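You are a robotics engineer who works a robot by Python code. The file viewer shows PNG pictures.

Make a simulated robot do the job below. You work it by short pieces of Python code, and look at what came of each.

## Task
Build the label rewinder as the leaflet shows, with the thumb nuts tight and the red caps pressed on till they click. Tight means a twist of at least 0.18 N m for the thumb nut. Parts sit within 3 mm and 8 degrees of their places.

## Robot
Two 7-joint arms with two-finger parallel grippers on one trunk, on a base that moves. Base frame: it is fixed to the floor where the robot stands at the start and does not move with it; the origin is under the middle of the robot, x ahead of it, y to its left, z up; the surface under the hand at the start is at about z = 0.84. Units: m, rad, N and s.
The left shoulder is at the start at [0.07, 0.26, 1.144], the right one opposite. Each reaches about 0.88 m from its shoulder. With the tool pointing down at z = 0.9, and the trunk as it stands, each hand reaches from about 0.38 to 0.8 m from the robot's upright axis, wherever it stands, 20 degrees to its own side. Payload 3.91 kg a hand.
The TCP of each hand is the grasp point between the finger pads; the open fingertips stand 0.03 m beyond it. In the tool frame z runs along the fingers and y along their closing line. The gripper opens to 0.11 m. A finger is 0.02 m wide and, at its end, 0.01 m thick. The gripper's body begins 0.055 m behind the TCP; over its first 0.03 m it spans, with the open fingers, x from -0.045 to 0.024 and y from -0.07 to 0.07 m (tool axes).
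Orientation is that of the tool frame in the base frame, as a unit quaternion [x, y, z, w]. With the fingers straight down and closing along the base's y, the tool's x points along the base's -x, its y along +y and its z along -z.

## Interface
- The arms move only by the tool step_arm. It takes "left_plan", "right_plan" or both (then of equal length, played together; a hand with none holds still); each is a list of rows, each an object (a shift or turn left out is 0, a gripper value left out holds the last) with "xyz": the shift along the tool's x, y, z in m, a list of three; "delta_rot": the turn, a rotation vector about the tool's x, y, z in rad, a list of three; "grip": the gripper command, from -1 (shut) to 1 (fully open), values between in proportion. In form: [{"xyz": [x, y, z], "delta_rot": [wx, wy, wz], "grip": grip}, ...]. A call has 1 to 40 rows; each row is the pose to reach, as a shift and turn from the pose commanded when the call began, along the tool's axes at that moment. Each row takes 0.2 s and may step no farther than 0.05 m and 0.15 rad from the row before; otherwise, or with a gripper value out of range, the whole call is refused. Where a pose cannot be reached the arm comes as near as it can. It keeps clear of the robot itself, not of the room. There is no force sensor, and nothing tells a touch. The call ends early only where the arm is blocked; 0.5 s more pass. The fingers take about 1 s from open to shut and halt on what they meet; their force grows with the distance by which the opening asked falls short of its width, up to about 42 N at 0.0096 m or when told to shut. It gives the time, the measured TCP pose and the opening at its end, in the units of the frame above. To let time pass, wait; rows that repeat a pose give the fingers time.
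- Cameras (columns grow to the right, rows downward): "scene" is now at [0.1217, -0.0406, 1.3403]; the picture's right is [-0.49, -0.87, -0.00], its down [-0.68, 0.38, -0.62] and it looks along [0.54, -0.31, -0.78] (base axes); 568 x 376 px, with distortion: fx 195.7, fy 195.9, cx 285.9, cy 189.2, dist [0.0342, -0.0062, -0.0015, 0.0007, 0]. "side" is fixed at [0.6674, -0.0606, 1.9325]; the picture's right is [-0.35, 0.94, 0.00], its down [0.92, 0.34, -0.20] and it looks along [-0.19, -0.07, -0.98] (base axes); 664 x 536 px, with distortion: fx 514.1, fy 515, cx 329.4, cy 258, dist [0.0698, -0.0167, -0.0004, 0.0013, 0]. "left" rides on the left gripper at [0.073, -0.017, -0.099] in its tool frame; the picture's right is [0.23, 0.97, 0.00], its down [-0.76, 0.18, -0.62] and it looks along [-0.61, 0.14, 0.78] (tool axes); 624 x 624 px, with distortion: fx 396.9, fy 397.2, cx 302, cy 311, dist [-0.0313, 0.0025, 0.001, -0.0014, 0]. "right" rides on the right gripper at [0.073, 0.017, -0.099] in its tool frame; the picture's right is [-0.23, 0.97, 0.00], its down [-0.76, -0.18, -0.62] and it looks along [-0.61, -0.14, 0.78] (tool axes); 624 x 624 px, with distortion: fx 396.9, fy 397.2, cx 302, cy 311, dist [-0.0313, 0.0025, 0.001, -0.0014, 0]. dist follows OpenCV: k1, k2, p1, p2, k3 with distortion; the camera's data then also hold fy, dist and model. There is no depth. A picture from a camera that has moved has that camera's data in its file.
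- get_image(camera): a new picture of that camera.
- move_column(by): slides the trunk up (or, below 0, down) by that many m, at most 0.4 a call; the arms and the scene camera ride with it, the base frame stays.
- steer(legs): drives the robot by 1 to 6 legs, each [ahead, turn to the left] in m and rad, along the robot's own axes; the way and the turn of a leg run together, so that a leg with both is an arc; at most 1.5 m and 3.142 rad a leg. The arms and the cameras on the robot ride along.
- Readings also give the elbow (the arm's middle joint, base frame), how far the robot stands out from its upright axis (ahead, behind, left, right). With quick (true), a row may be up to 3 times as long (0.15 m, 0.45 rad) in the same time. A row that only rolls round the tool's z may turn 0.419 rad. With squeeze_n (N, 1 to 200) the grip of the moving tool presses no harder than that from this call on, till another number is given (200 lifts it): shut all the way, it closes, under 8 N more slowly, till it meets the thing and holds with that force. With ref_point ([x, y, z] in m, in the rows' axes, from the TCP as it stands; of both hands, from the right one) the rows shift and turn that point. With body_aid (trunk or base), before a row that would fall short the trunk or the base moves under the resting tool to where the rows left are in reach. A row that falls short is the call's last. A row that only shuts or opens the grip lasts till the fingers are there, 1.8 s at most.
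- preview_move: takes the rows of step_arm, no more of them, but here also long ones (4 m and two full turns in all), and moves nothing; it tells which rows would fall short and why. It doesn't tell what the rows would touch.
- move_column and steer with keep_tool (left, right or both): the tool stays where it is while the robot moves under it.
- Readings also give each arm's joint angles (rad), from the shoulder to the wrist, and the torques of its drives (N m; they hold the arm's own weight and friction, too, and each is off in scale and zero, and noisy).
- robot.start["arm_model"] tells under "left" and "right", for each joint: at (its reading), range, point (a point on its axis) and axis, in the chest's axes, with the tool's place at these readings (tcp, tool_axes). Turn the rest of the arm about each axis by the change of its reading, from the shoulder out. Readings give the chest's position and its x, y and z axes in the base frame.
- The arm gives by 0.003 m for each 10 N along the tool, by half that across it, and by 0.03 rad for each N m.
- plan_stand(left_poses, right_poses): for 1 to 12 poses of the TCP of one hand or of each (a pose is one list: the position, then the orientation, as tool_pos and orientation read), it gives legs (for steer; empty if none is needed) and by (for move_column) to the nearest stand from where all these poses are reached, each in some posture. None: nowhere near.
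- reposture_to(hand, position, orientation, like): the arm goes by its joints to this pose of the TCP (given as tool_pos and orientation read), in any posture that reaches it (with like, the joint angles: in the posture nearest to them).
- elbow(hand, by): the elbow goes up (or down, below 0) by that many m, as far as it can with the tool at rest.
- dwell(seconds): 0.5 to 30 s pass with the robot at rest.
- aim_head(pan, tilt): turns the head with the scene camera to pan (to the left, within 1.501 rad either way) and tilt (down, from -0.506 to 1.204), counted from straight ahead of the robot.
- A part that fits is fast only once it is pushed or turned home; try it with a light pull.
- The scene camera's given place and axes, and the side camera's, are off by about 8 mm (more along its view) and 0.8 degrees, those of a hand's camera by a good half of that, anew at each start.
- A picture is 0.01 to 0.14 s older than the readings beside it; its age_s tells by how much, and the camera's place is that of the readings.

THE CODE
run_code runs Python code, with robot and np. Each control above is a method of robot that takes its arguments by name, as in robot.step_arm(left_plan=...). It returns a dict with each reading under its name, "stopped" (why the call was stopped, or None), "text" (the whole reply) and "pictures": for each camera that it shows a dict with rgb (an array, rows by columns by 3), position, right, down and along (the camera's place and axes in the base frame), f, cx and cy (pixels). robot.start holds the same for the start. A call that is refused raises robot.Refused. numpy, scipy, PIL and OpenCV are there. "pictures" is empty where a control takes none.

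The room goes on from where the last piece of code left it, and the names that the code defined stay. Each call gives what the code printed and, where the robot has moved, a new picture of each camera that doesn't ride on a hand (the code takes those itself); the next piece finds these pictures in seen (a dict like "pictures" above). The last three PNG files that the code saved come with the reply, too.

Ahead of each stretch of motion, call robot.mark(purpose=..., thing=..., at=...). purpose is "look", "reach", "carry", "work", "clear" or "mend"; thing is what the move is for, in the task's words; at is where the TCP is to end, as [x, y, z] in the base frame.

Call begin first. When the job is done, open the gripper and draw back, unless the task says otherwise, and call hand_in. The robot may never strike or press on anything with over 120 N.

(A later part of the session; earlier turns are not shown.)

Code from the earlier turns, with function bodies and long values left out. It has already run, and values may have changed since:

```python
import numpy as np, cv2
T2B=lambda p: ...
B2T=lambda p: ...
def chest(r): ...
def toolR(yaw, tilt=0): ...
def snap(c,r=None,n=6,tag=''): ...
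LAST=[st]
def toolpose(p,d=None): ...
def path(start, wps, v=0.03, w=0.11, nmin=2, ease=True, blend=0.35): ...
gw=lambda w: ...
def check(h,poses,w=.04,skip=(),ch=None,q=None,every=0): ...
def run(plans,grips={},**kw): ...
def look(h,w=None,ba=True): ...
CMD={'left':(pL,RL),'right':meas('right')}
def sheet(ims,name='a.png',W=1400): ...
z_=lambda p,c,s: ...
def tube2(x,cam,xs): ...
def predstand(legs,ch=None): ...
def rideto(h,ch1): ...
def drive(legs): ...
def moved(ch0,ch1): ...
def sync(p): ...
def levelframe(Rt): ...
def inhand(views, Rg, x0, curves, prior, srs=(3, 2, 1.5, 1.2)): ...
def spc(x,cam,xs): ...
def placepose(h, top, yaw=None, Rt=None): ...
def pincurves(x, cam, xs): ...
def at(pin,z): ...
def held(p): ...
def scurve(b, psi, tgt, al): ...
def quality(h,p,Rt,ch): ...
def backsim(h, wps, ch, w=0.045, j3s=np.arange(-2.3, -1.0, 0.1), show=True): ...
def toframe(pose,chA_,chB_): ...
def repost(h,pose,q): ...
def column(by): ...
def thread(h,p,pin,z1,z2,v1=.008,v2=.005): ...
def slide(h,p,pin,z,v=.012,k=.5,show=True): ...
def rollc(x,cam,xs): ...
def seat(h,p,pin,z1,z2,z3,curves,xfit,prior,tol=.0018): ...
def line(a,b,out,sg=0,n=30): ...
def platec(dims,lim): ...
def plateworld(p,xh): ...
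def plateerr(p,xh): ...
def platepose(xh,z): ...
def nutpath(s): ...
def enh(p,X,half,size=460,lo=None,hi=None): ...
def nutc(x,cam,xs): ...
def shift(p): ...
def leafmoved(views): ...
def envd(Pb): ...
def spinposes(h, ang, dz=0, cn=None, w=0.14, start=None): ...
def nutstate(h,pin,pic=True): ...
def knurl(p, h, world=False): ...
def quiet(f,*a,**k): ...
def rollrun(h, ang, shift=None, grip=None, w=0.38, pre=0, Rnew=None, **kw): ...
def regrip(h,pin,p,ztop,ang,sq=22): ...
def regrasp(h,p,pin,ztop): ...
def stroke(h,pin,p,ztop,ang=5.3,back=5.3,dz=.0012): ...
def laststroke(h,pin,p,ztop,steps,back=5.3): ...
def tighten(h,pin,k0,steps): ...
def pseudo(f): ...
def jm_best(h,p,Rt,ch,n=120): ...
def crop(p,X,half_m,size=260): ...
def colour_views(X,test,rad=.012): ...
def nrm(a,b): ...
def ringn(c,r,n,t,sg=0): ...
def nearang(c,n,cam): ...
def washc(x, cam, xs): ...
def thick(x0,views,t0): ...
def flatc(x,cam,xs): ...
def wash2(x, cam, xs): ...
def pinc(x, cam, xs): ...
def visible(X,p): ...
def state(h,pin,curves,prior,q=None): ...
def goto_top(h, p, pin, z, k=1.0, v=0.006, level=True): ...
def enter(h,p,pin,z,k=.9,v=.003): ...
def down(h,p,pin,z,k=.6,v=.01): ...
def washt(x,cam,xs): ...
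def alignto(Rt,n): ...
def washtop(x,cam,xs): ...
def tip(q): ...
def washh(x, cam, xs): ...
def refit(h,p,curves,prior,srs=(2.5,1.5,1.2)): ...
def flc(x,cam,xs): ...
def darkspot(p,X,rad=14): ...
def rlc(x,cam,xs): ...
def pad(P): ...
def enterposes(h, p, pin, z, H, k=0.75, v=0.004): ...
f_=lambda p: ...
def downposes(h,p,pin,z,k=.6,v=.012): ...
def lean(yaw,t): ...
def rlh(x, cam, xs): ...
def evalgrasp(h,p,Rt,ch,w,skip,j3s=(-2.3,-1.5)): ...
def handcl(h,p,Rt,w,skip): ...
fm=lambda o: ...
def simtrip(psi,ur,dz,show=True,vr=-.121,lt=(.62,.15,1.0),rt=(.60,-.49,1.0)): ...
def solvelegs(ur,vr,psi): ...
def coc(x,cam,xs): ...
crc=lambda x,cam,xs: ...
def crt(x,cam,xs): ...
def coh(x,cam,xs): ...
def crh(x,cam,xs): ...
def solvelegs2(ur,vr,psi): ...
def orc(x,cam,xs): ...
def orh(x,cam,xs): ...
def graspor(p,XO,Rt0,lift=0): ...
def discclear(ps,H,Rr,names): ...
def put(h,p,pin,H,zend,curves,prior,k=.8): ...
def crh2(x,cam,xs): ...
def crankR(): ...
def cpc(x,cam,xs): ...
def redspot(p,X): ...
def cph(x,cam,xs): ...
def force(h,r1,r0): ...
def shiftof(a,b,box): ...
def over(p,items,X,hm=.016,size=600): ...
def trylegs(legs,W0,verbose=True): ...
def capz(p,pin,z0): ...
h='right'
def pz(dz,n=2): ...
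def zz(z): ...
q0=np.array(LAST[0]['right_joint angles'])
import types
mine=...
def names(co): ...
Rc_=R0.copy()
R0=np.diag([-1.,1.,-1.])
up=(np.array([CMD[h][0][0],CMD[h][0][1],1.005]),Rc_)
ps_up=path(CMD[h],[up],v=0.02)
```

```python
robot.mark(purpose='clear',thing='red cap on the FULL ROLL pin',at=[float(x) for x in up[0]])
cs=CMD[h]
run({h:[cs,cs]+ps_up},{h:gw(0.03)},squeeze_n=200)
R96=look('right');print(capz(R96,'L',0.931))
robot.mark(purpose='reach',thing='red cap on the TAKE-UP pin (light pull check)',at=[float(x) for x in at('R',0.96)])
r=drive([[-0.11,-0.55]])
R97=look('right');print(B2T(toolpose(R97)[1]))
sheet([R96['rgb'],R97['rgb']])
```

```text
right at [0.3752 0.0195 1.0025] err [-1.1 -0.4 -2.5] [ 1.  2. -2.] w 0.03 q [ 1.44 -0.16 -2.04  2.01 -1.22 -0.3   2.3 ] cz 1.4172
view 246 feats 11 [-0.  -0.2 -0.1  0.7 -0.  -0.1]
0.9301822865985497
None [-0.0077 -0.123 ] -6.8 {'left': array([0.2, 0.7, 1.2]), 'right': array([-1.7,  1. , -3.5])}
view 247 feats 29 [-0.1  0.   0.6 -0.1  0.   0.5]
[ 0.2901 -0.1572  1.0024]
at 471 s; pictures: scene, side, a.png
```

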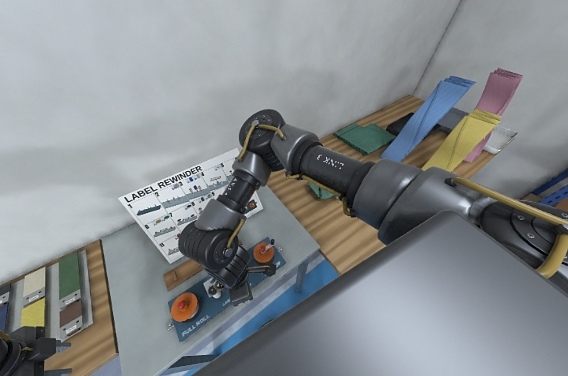

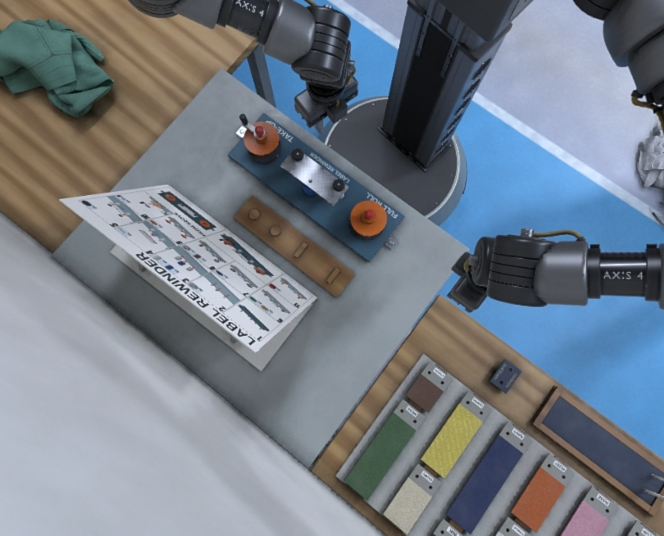

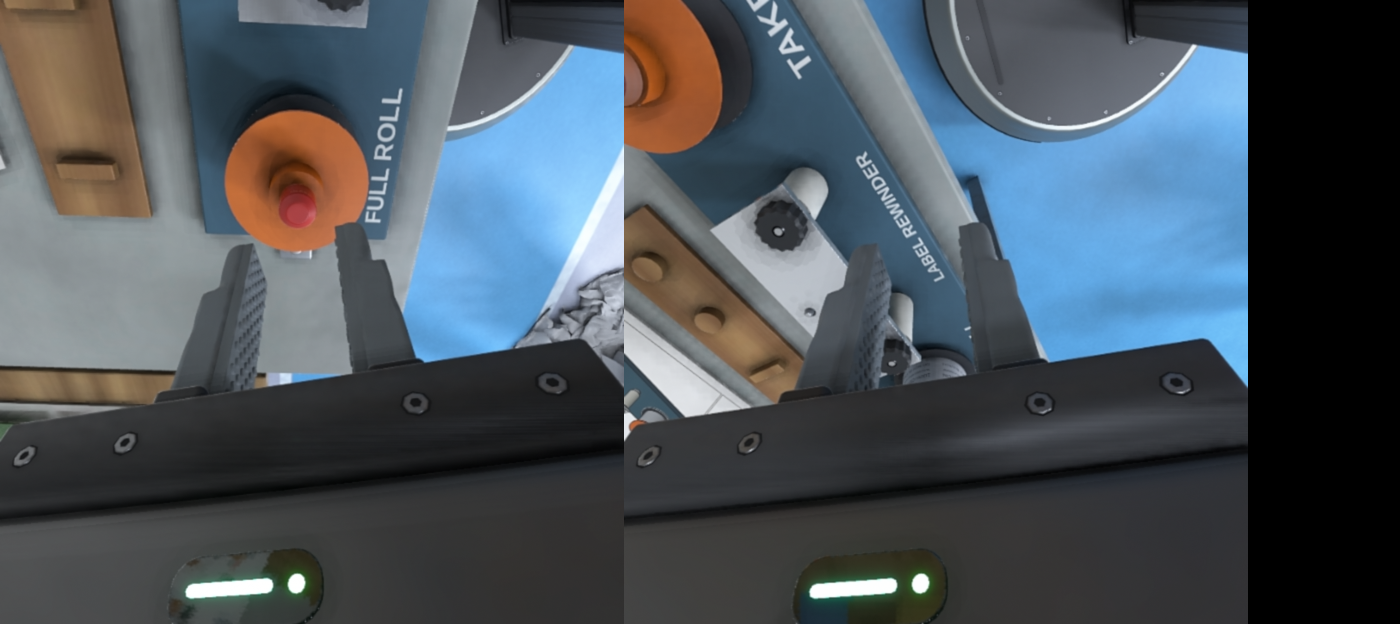

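```python
sync(R97)
Rr=toolR(80)
ps=path(CMD[h],[(at('R',1.0),Rr),(at('R',0.977),Rr,0.015)])
check(h,ps,0.03,skip=('pinR','capR','crankR'))
run({h:ps},{h:gw(0.028)})
R98=look('right');t98=toolpose(R98)[1];print((t98-at('R',t98[2]))*1000,t98, capz(R98,'R',0.94))
sheet([R98['rgb'],z_(R98,(220,130,380,290),4)])
```

```text
right 9 rows; ikerr 0.1 jm 0.26(j5) hand [421. 199. 202.] arm [399. 297. 298. 336. 162. 121.] {'handle': 22, 'orRh': 31} low 0.9470 q [ 1.46  0.18 -2.11  1.9  -1.07 -0.28  1.73]
right at [ 0.3787 -0.2707  0.9774] err [ 1.6 -0.6  0.4] [-1.  2. -3.] w 0.0278 q [ 1.45  0.18 -2.11  1.89 -1.07 -0.27  1.72] cz 1.4175
view 248 feats 34 [ 0.3  0.6  0.8 -0.6 -0.6 -0.2]
[ 0.9716 -0.3783  0.    ] [ 0.2794 -0.3714  0.9764] 0.9398733330248815
at 473 s; pictures: scene, side, a.png
```

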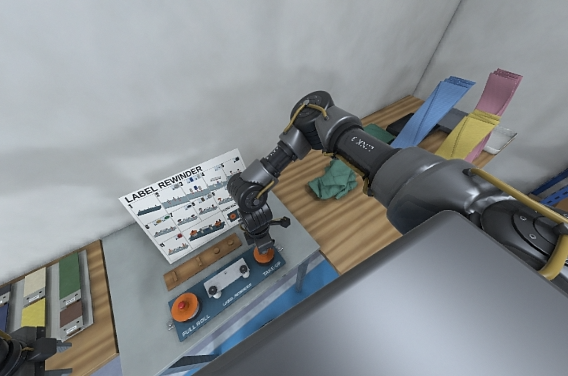

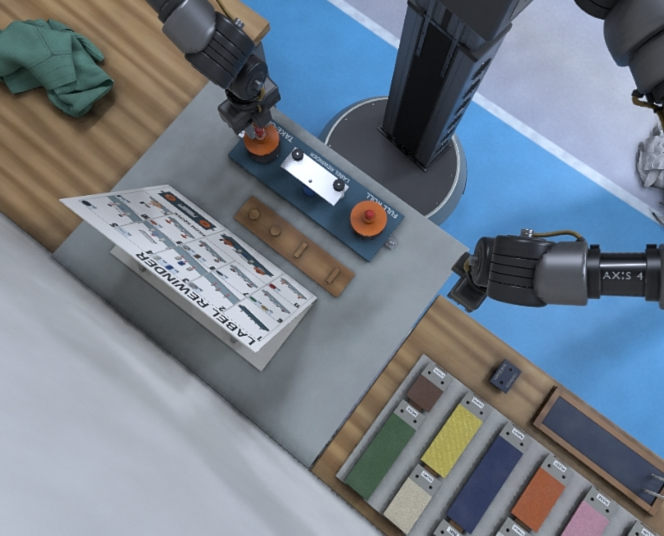

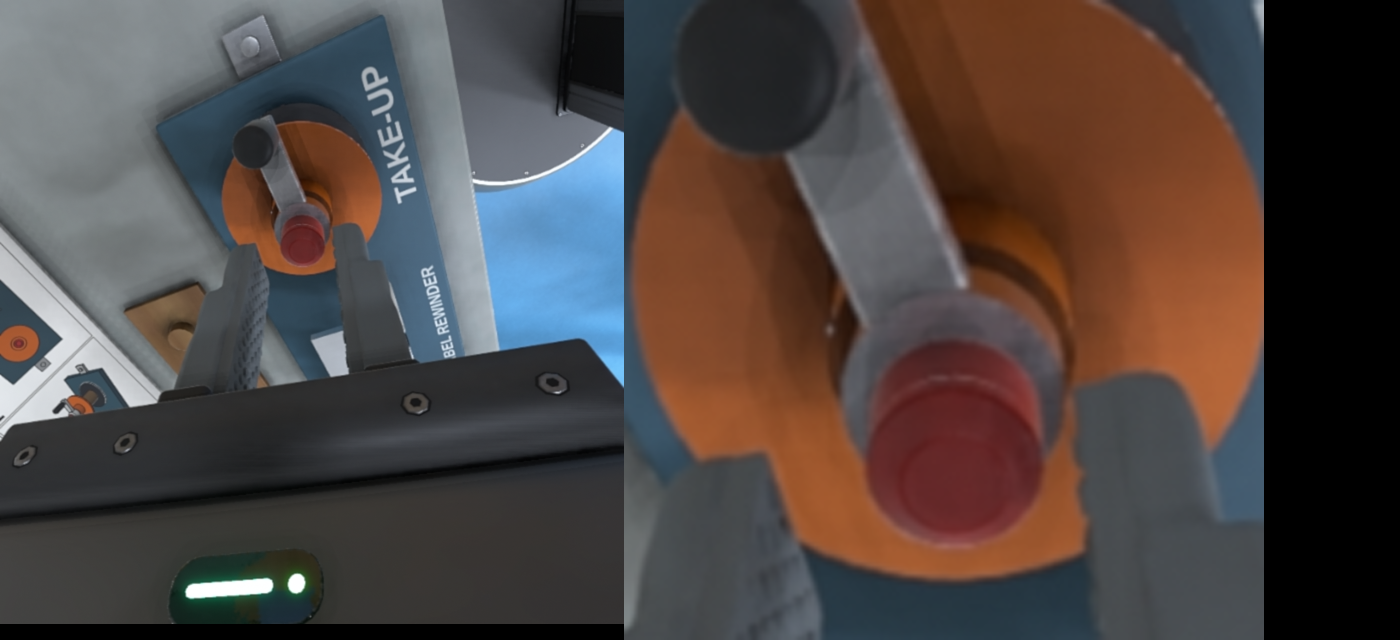

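```python
cR=CMD[h][0]-(t98-at('R',t98[2]))
def zr(z): return (np.array([cR[0],cR[1],z]),Rr)
run({h:[zr(z) for z in (0.974,0.968,0.9635,0.962)]},{h:gw(0.028)})
R99=look('right');t99=toolpose(R99)[1];rA=LAST[0];print((t99-at('R',t99[2]))*1000,t99, capz(R99,'R',0.94))
run({h:[CMD[h]]},{h:-1},squeeze_n=4)
R100=look('right');rB=LAST[0];t=toolpose(R100)[1];print((t-at('R',t[2]))*1000,t,capz(R100,'R',0.94),force(h,rB,rA),shiftof(R99,R100,(286,225,312,288)))
sheet([z_(x,(220,150,380,310),4) for x in (R99,R100)])
```

```text
right at [ 0.3756 -0.2705  0.9622] err [-0.5 -0.4  0.2] [-1.  2. -3.] w 0.0278 q [ 1.42  0.18 -2.12  1.86 -1.06 -0.3   1.7 ] cz 1.4175
view 249 feats 31 [ 0.7  0.5  0.7 -0.2 -0.1  0.5]
[-0.7244  0.5678  0.    ] [ 0.2777 -0.3705  0.9621] 0.9405018314141697
right at [ 0.3762 -0.2707  0.962 ] err [ 0.1 -0.6  0. ] [ 1.  3. -3.] w 0.0179 q [ 1.42  0.18 -2.12  1.86 -1.06 -0.3   1.7 ] cz 1.417
view 250 feats 31 [-0.3 -0.4  0.1 -0.2  0.   0.6]
[-0.195  -0.0599  0.    ] [ 0.2783 -0.3711  0.9618] 0.9402974372025447 [-0.1 -3.6  3.9] [1.42 0.83]
at 476 s; pictures: scene, side, a.png
```

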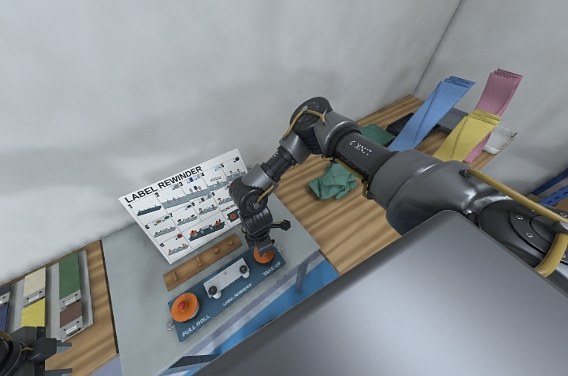

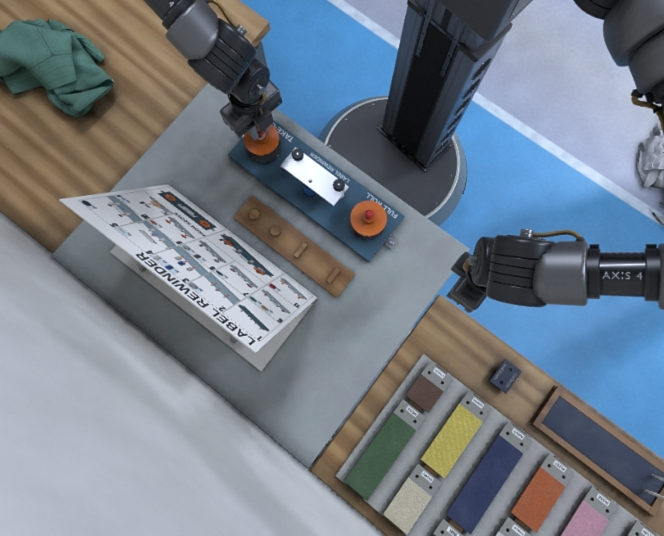

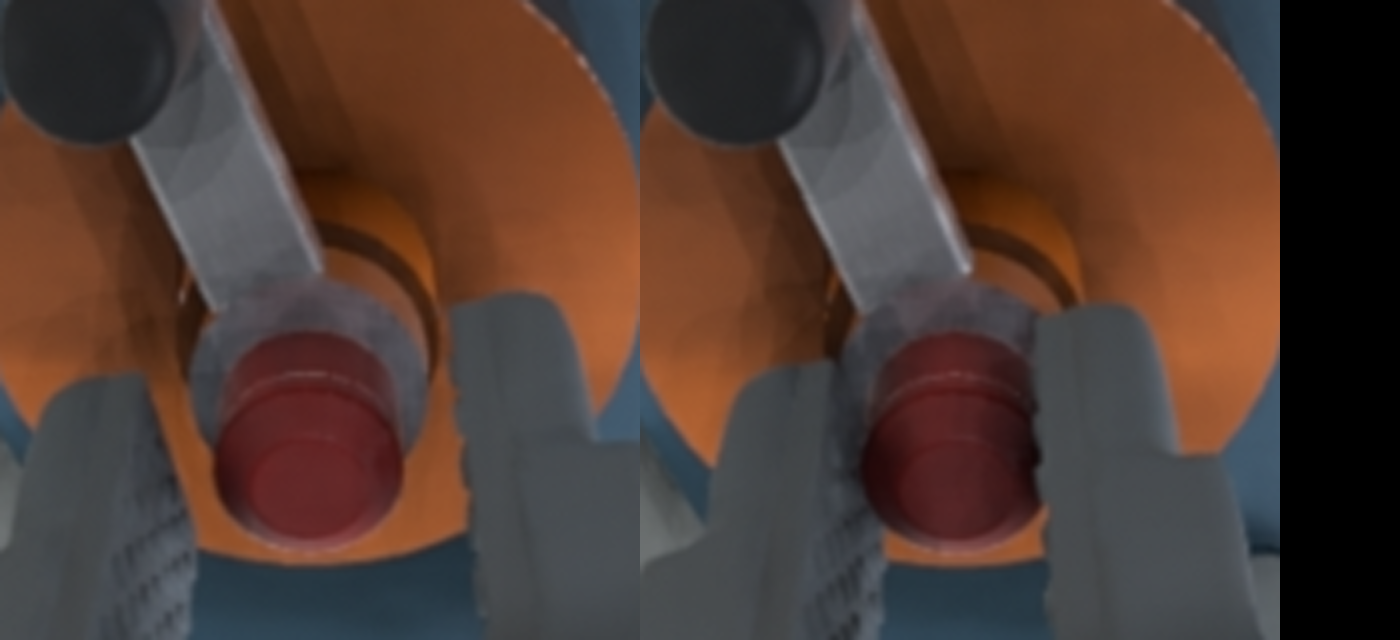

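```python
robot.mark(purpose='work',thing='red cap on the TAKE-UP pin (light pull check)',at=[float(x) for x in at('R',0.968)])
run({h:[zr(z) for z in (0.9625,0.964,0.966,0.968)]},{h:-1},squeeze_n=7)
R101=look('right');rC=LAST[0];t=toolpose(R101)[1];print((t-at('R',t[2]))*1000,t,capz(R101,'R',0.94),force(h,rC,rA),shiftof(R100,R101,(286,225,312,288)),shiftof(R100,R101,(262,190,332,222)))
sheet([z_(x,(220,150,380,310),4) for x in (R100,R101)])
```

```text
right at [ 0.376  -0.2698  0.9655] err [-0.1  0.3 -2.5] [ 1.  3. -3.] w 0.0176 q [ 1.43  0.18 -2.11  1.87 -1.06 -0.29  1.71] cz 1.417
view 251 feats 33 [ 0.1 -0.1  1.4 -0.3 -0.4 -0. ]
[0.1322 0.5681 0.    ] [ 0.2786 -0.3705  0.9661] 0.9406759620073618 [ 1.2 -2.2 -4.1] [-0.23 -6.54] [-0.13 -5.55]
at 477 s; pictures: scene, side, a.png
```

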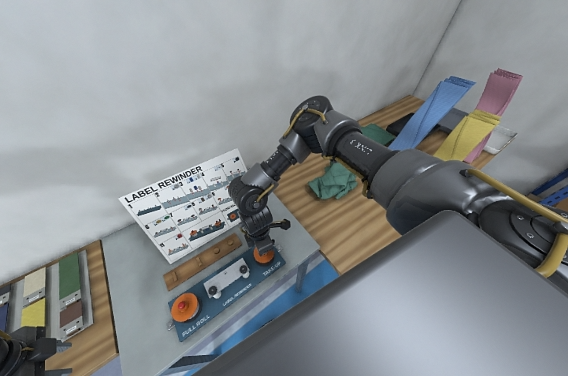

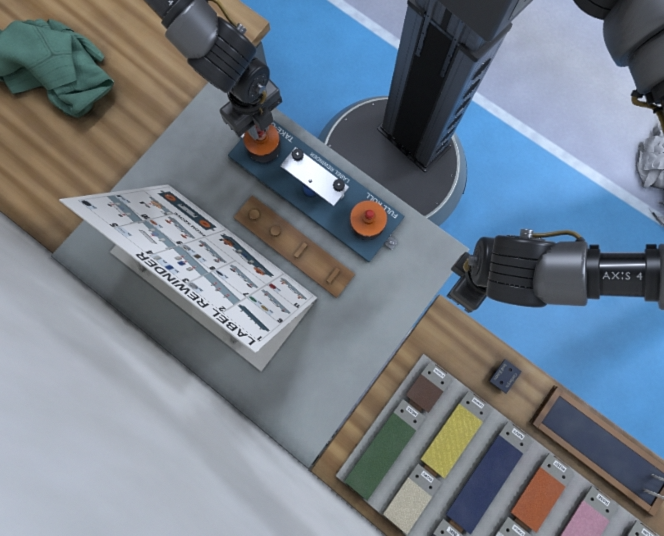

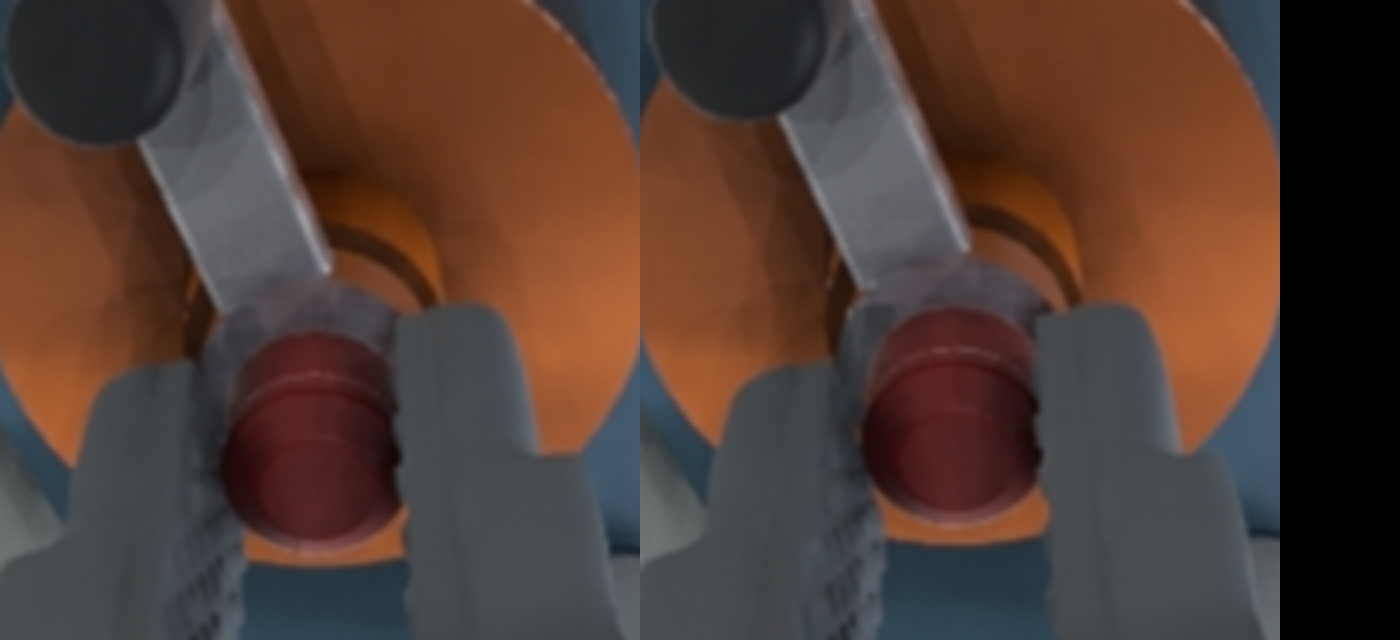

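```python
end=T2B(np.array([0.29,-0.30,1.06]))
robot.mark(purpose='clear',thing='label rewinder',at=[float(x) for x in end])
cs=CMD[h]
ps=[cs,cs]+path(cs,[(at('R',1.03),Rr,0.02),(end,Rr)])
check(h,ps,0.06,skip=('pinR','capR','crankR'))
g=[gw(0.03)]*5+[gw(0.05)]+[gw(0.08)]*(len(ps)-6)
print(len(ps),[round(float(p[0][2]),3) for p in ps])
```

```text
right 11 rows; ikerr 0.1 jm 0.12(j4) hand [421. 182. 185.] arm [400. 292. 295. 351. 153. 147.] {'orRh': 26, 'handle': 29} low 0.9380 q [ 1.6   0.22 -2.07  2.39 -1.2  -0.33  2.15]
11 [0.968, 0.968, 0.975, 0.989, 1.007, 1.023, 1.035, 1.044, 1.052, 1.058, 1.06]
at 477 s; pictures: none, as the robot has not moved
```

```python
end=T2B(np.array([0.33,-0.37,1.06]))
robot.mark(purpose='clear',thing='label rewinder',at=[float(x) for x in end])
ps=[cs,cs]+path(cs,[(at('R',1.035),Rr,0.02),(end,Rr)])
check(h,ps,0.06,skip=('pinR','capR','crankR'))
g=[gw(0.03)]*5+[gw(0.05)]+[gw(0.08)]*(len(ps)-6)
run({h:ps},{h:g},squeeze_n=200)
R102=look('right');S1=snap('side');C1=snap('scene');L1=snap('left')
sheet([z_(S1,(210,95,420,305),4),z_(C1,(150,215,310,350),4)],'a.png',1500)
sheet([R102['rgb'],L1['rgb']],'b.png')
```

```text
right 12 rows; ikerr 0.1 jm 0.21(j4) hand [422. 182. 185.] arm [400. 292. 295. 351. 153. 147.] {'orRh': 26, 'handle': 29} low 0.9380 q [ 1.64  0.48 -2.1   2.3  -1.15 -0.28  1.8 ]
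right at [ 0.3319 -0.3722  1.0595] err [ 1.9 -2.2 -0.5] [-1.  2. -0.] w 0.0807 q [ 1.64  0.48 -2.1   2.3  -1.15 -0.27  1.8 ] cz 1.414
view 252 feats 32 [ 0.4  0.3 -0.1 -0.3  1.  -0. ]
at 480 s; pictures: scene, side, a.png, b.png
```

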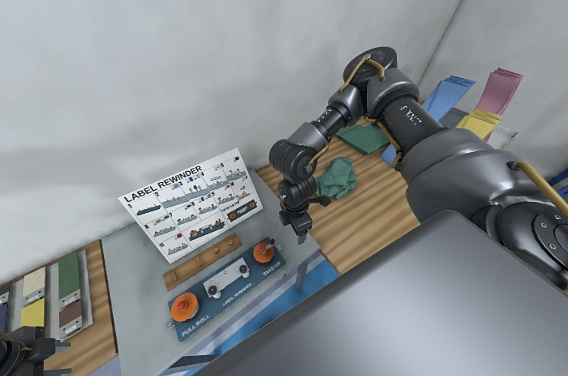

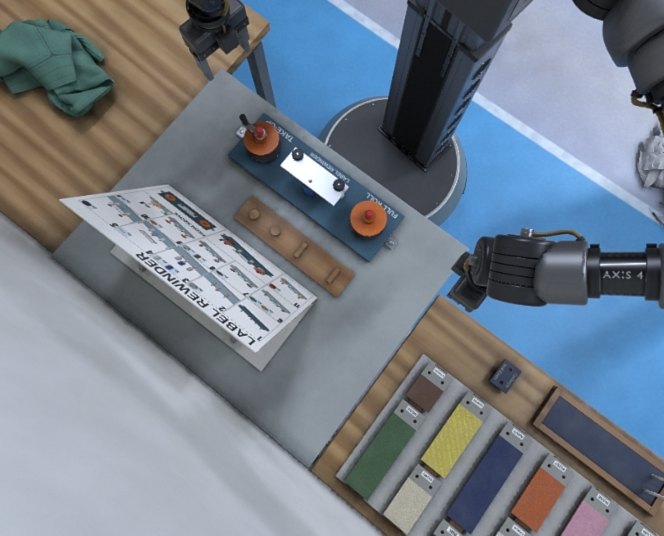

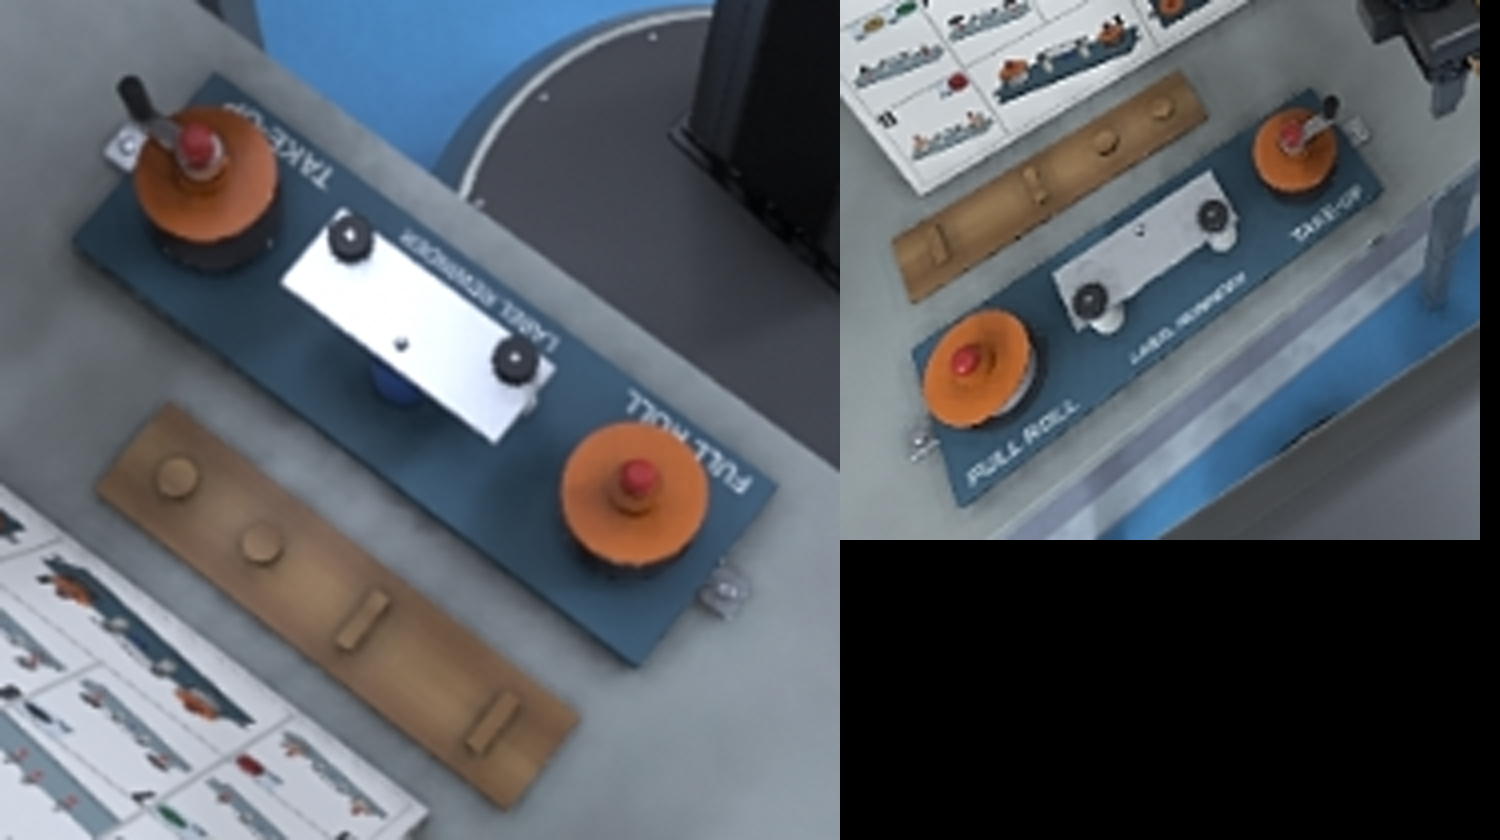

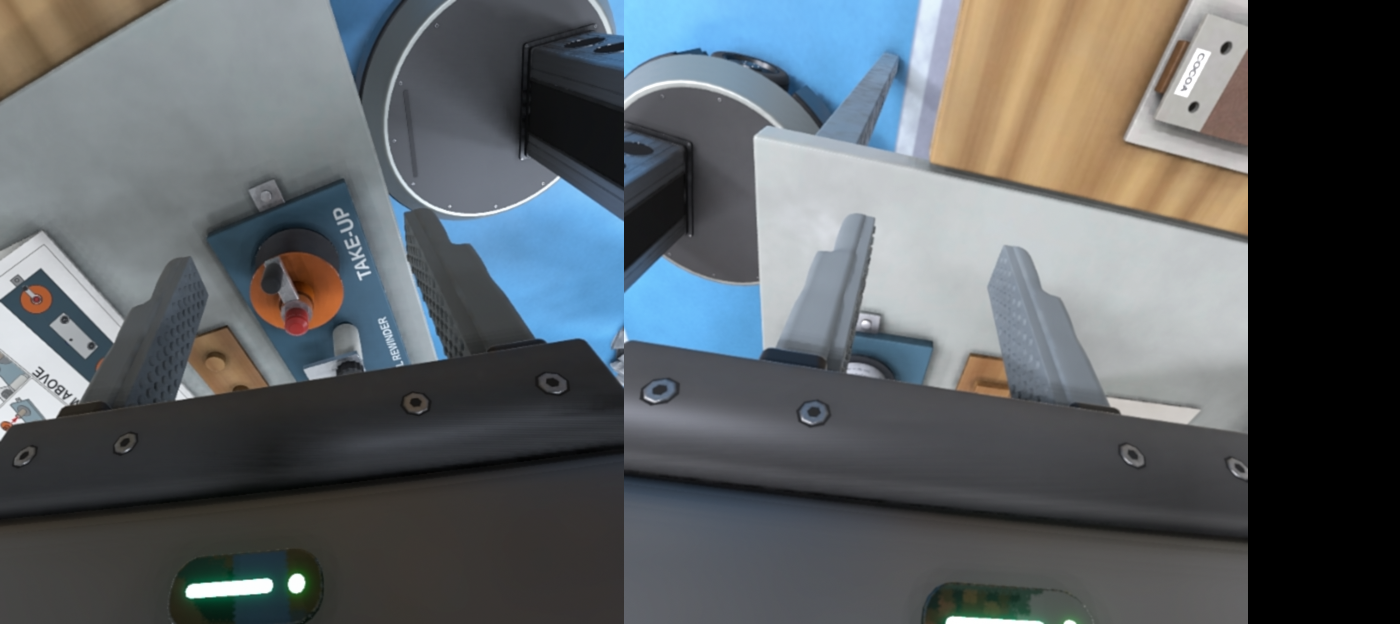

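```python
s0=robot.start['pictures']['side']['rgb']
sheet([s0,S1['rgb']],'a.png',1400)
sheet([z_(S1,(50,170,330,380),5)[::-1,::-1].copy()],'b.png',1400)
print(capz(R102,'R',0.94))
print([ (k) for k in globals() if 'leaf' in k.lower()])
```

```text
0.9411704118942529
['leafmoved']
at 480 s; pictures: a.png, b.png
```

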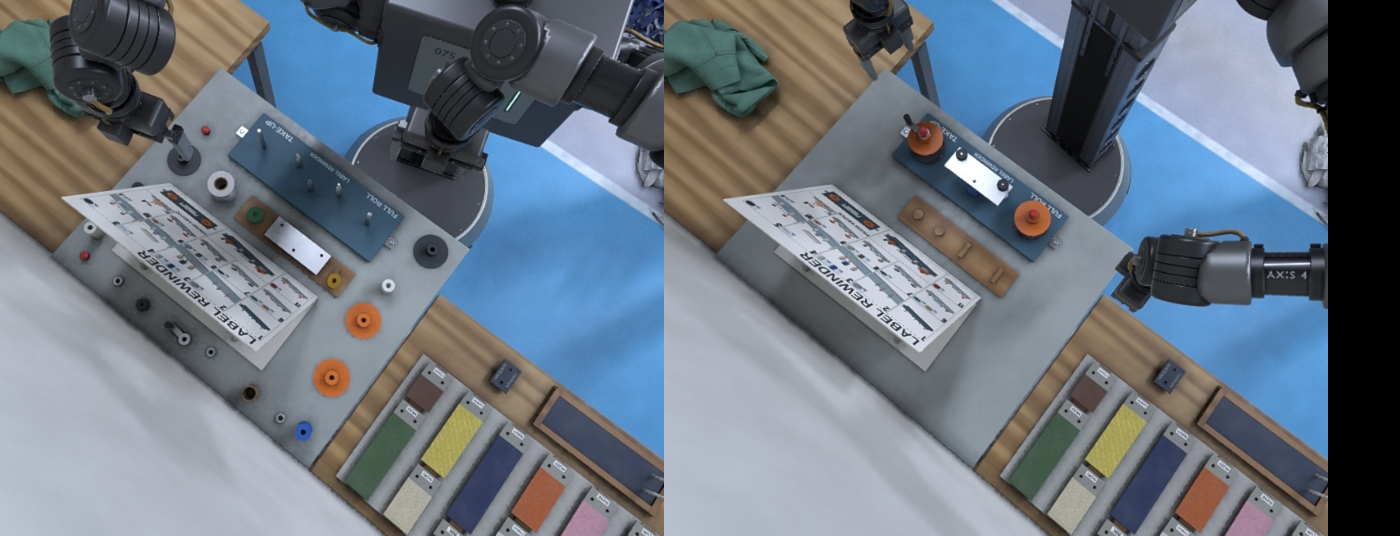

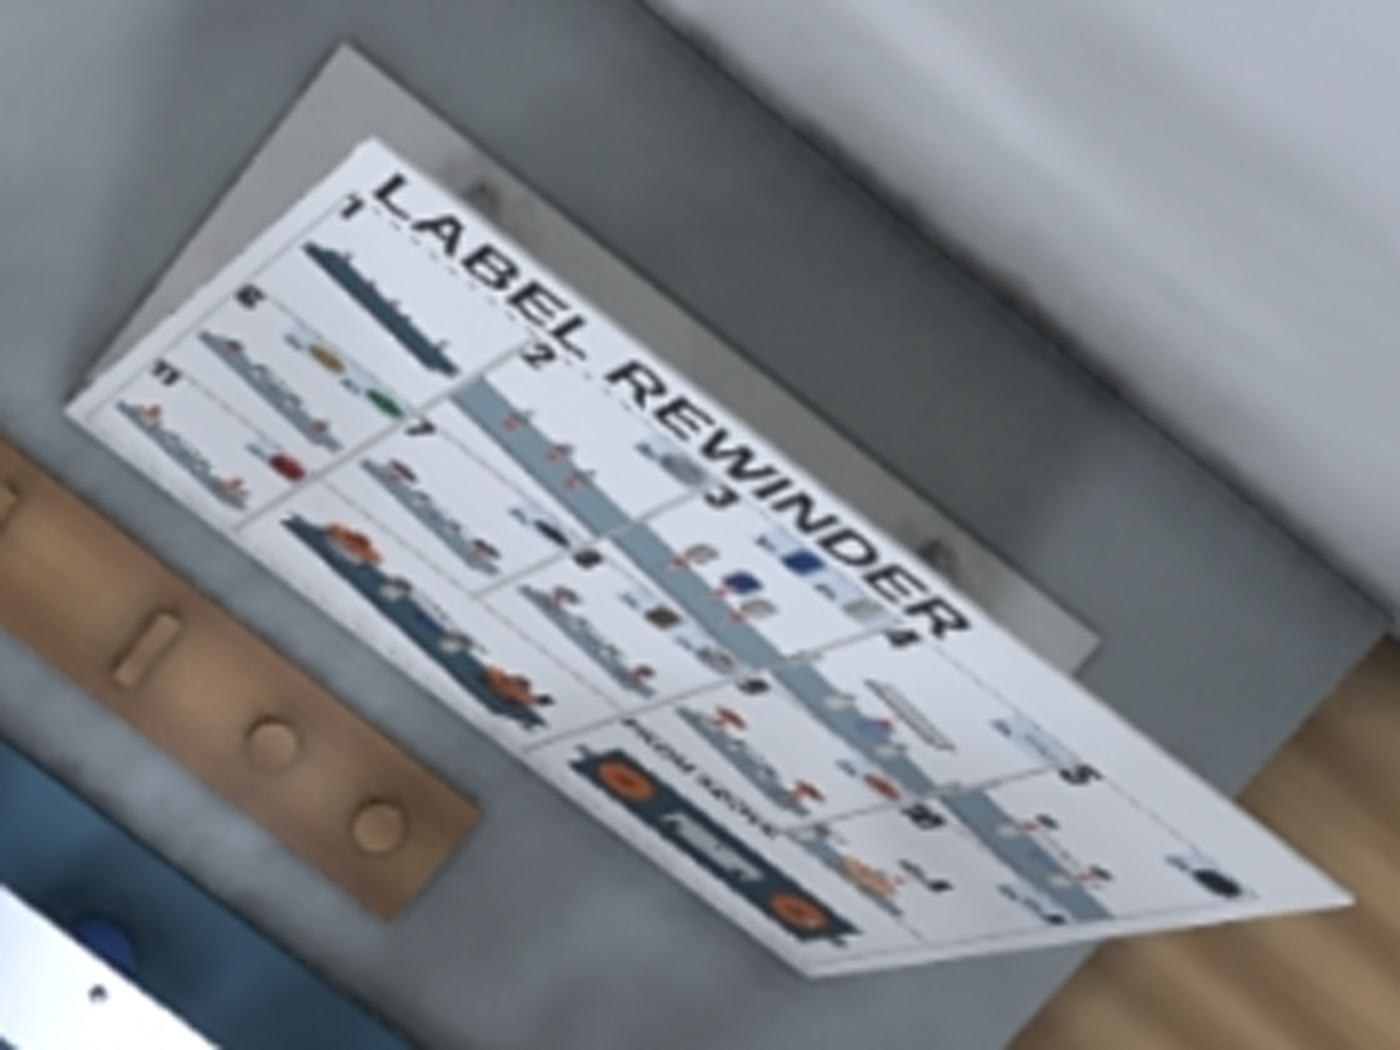

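Request:
hand_in()

```text
Handed in.
```

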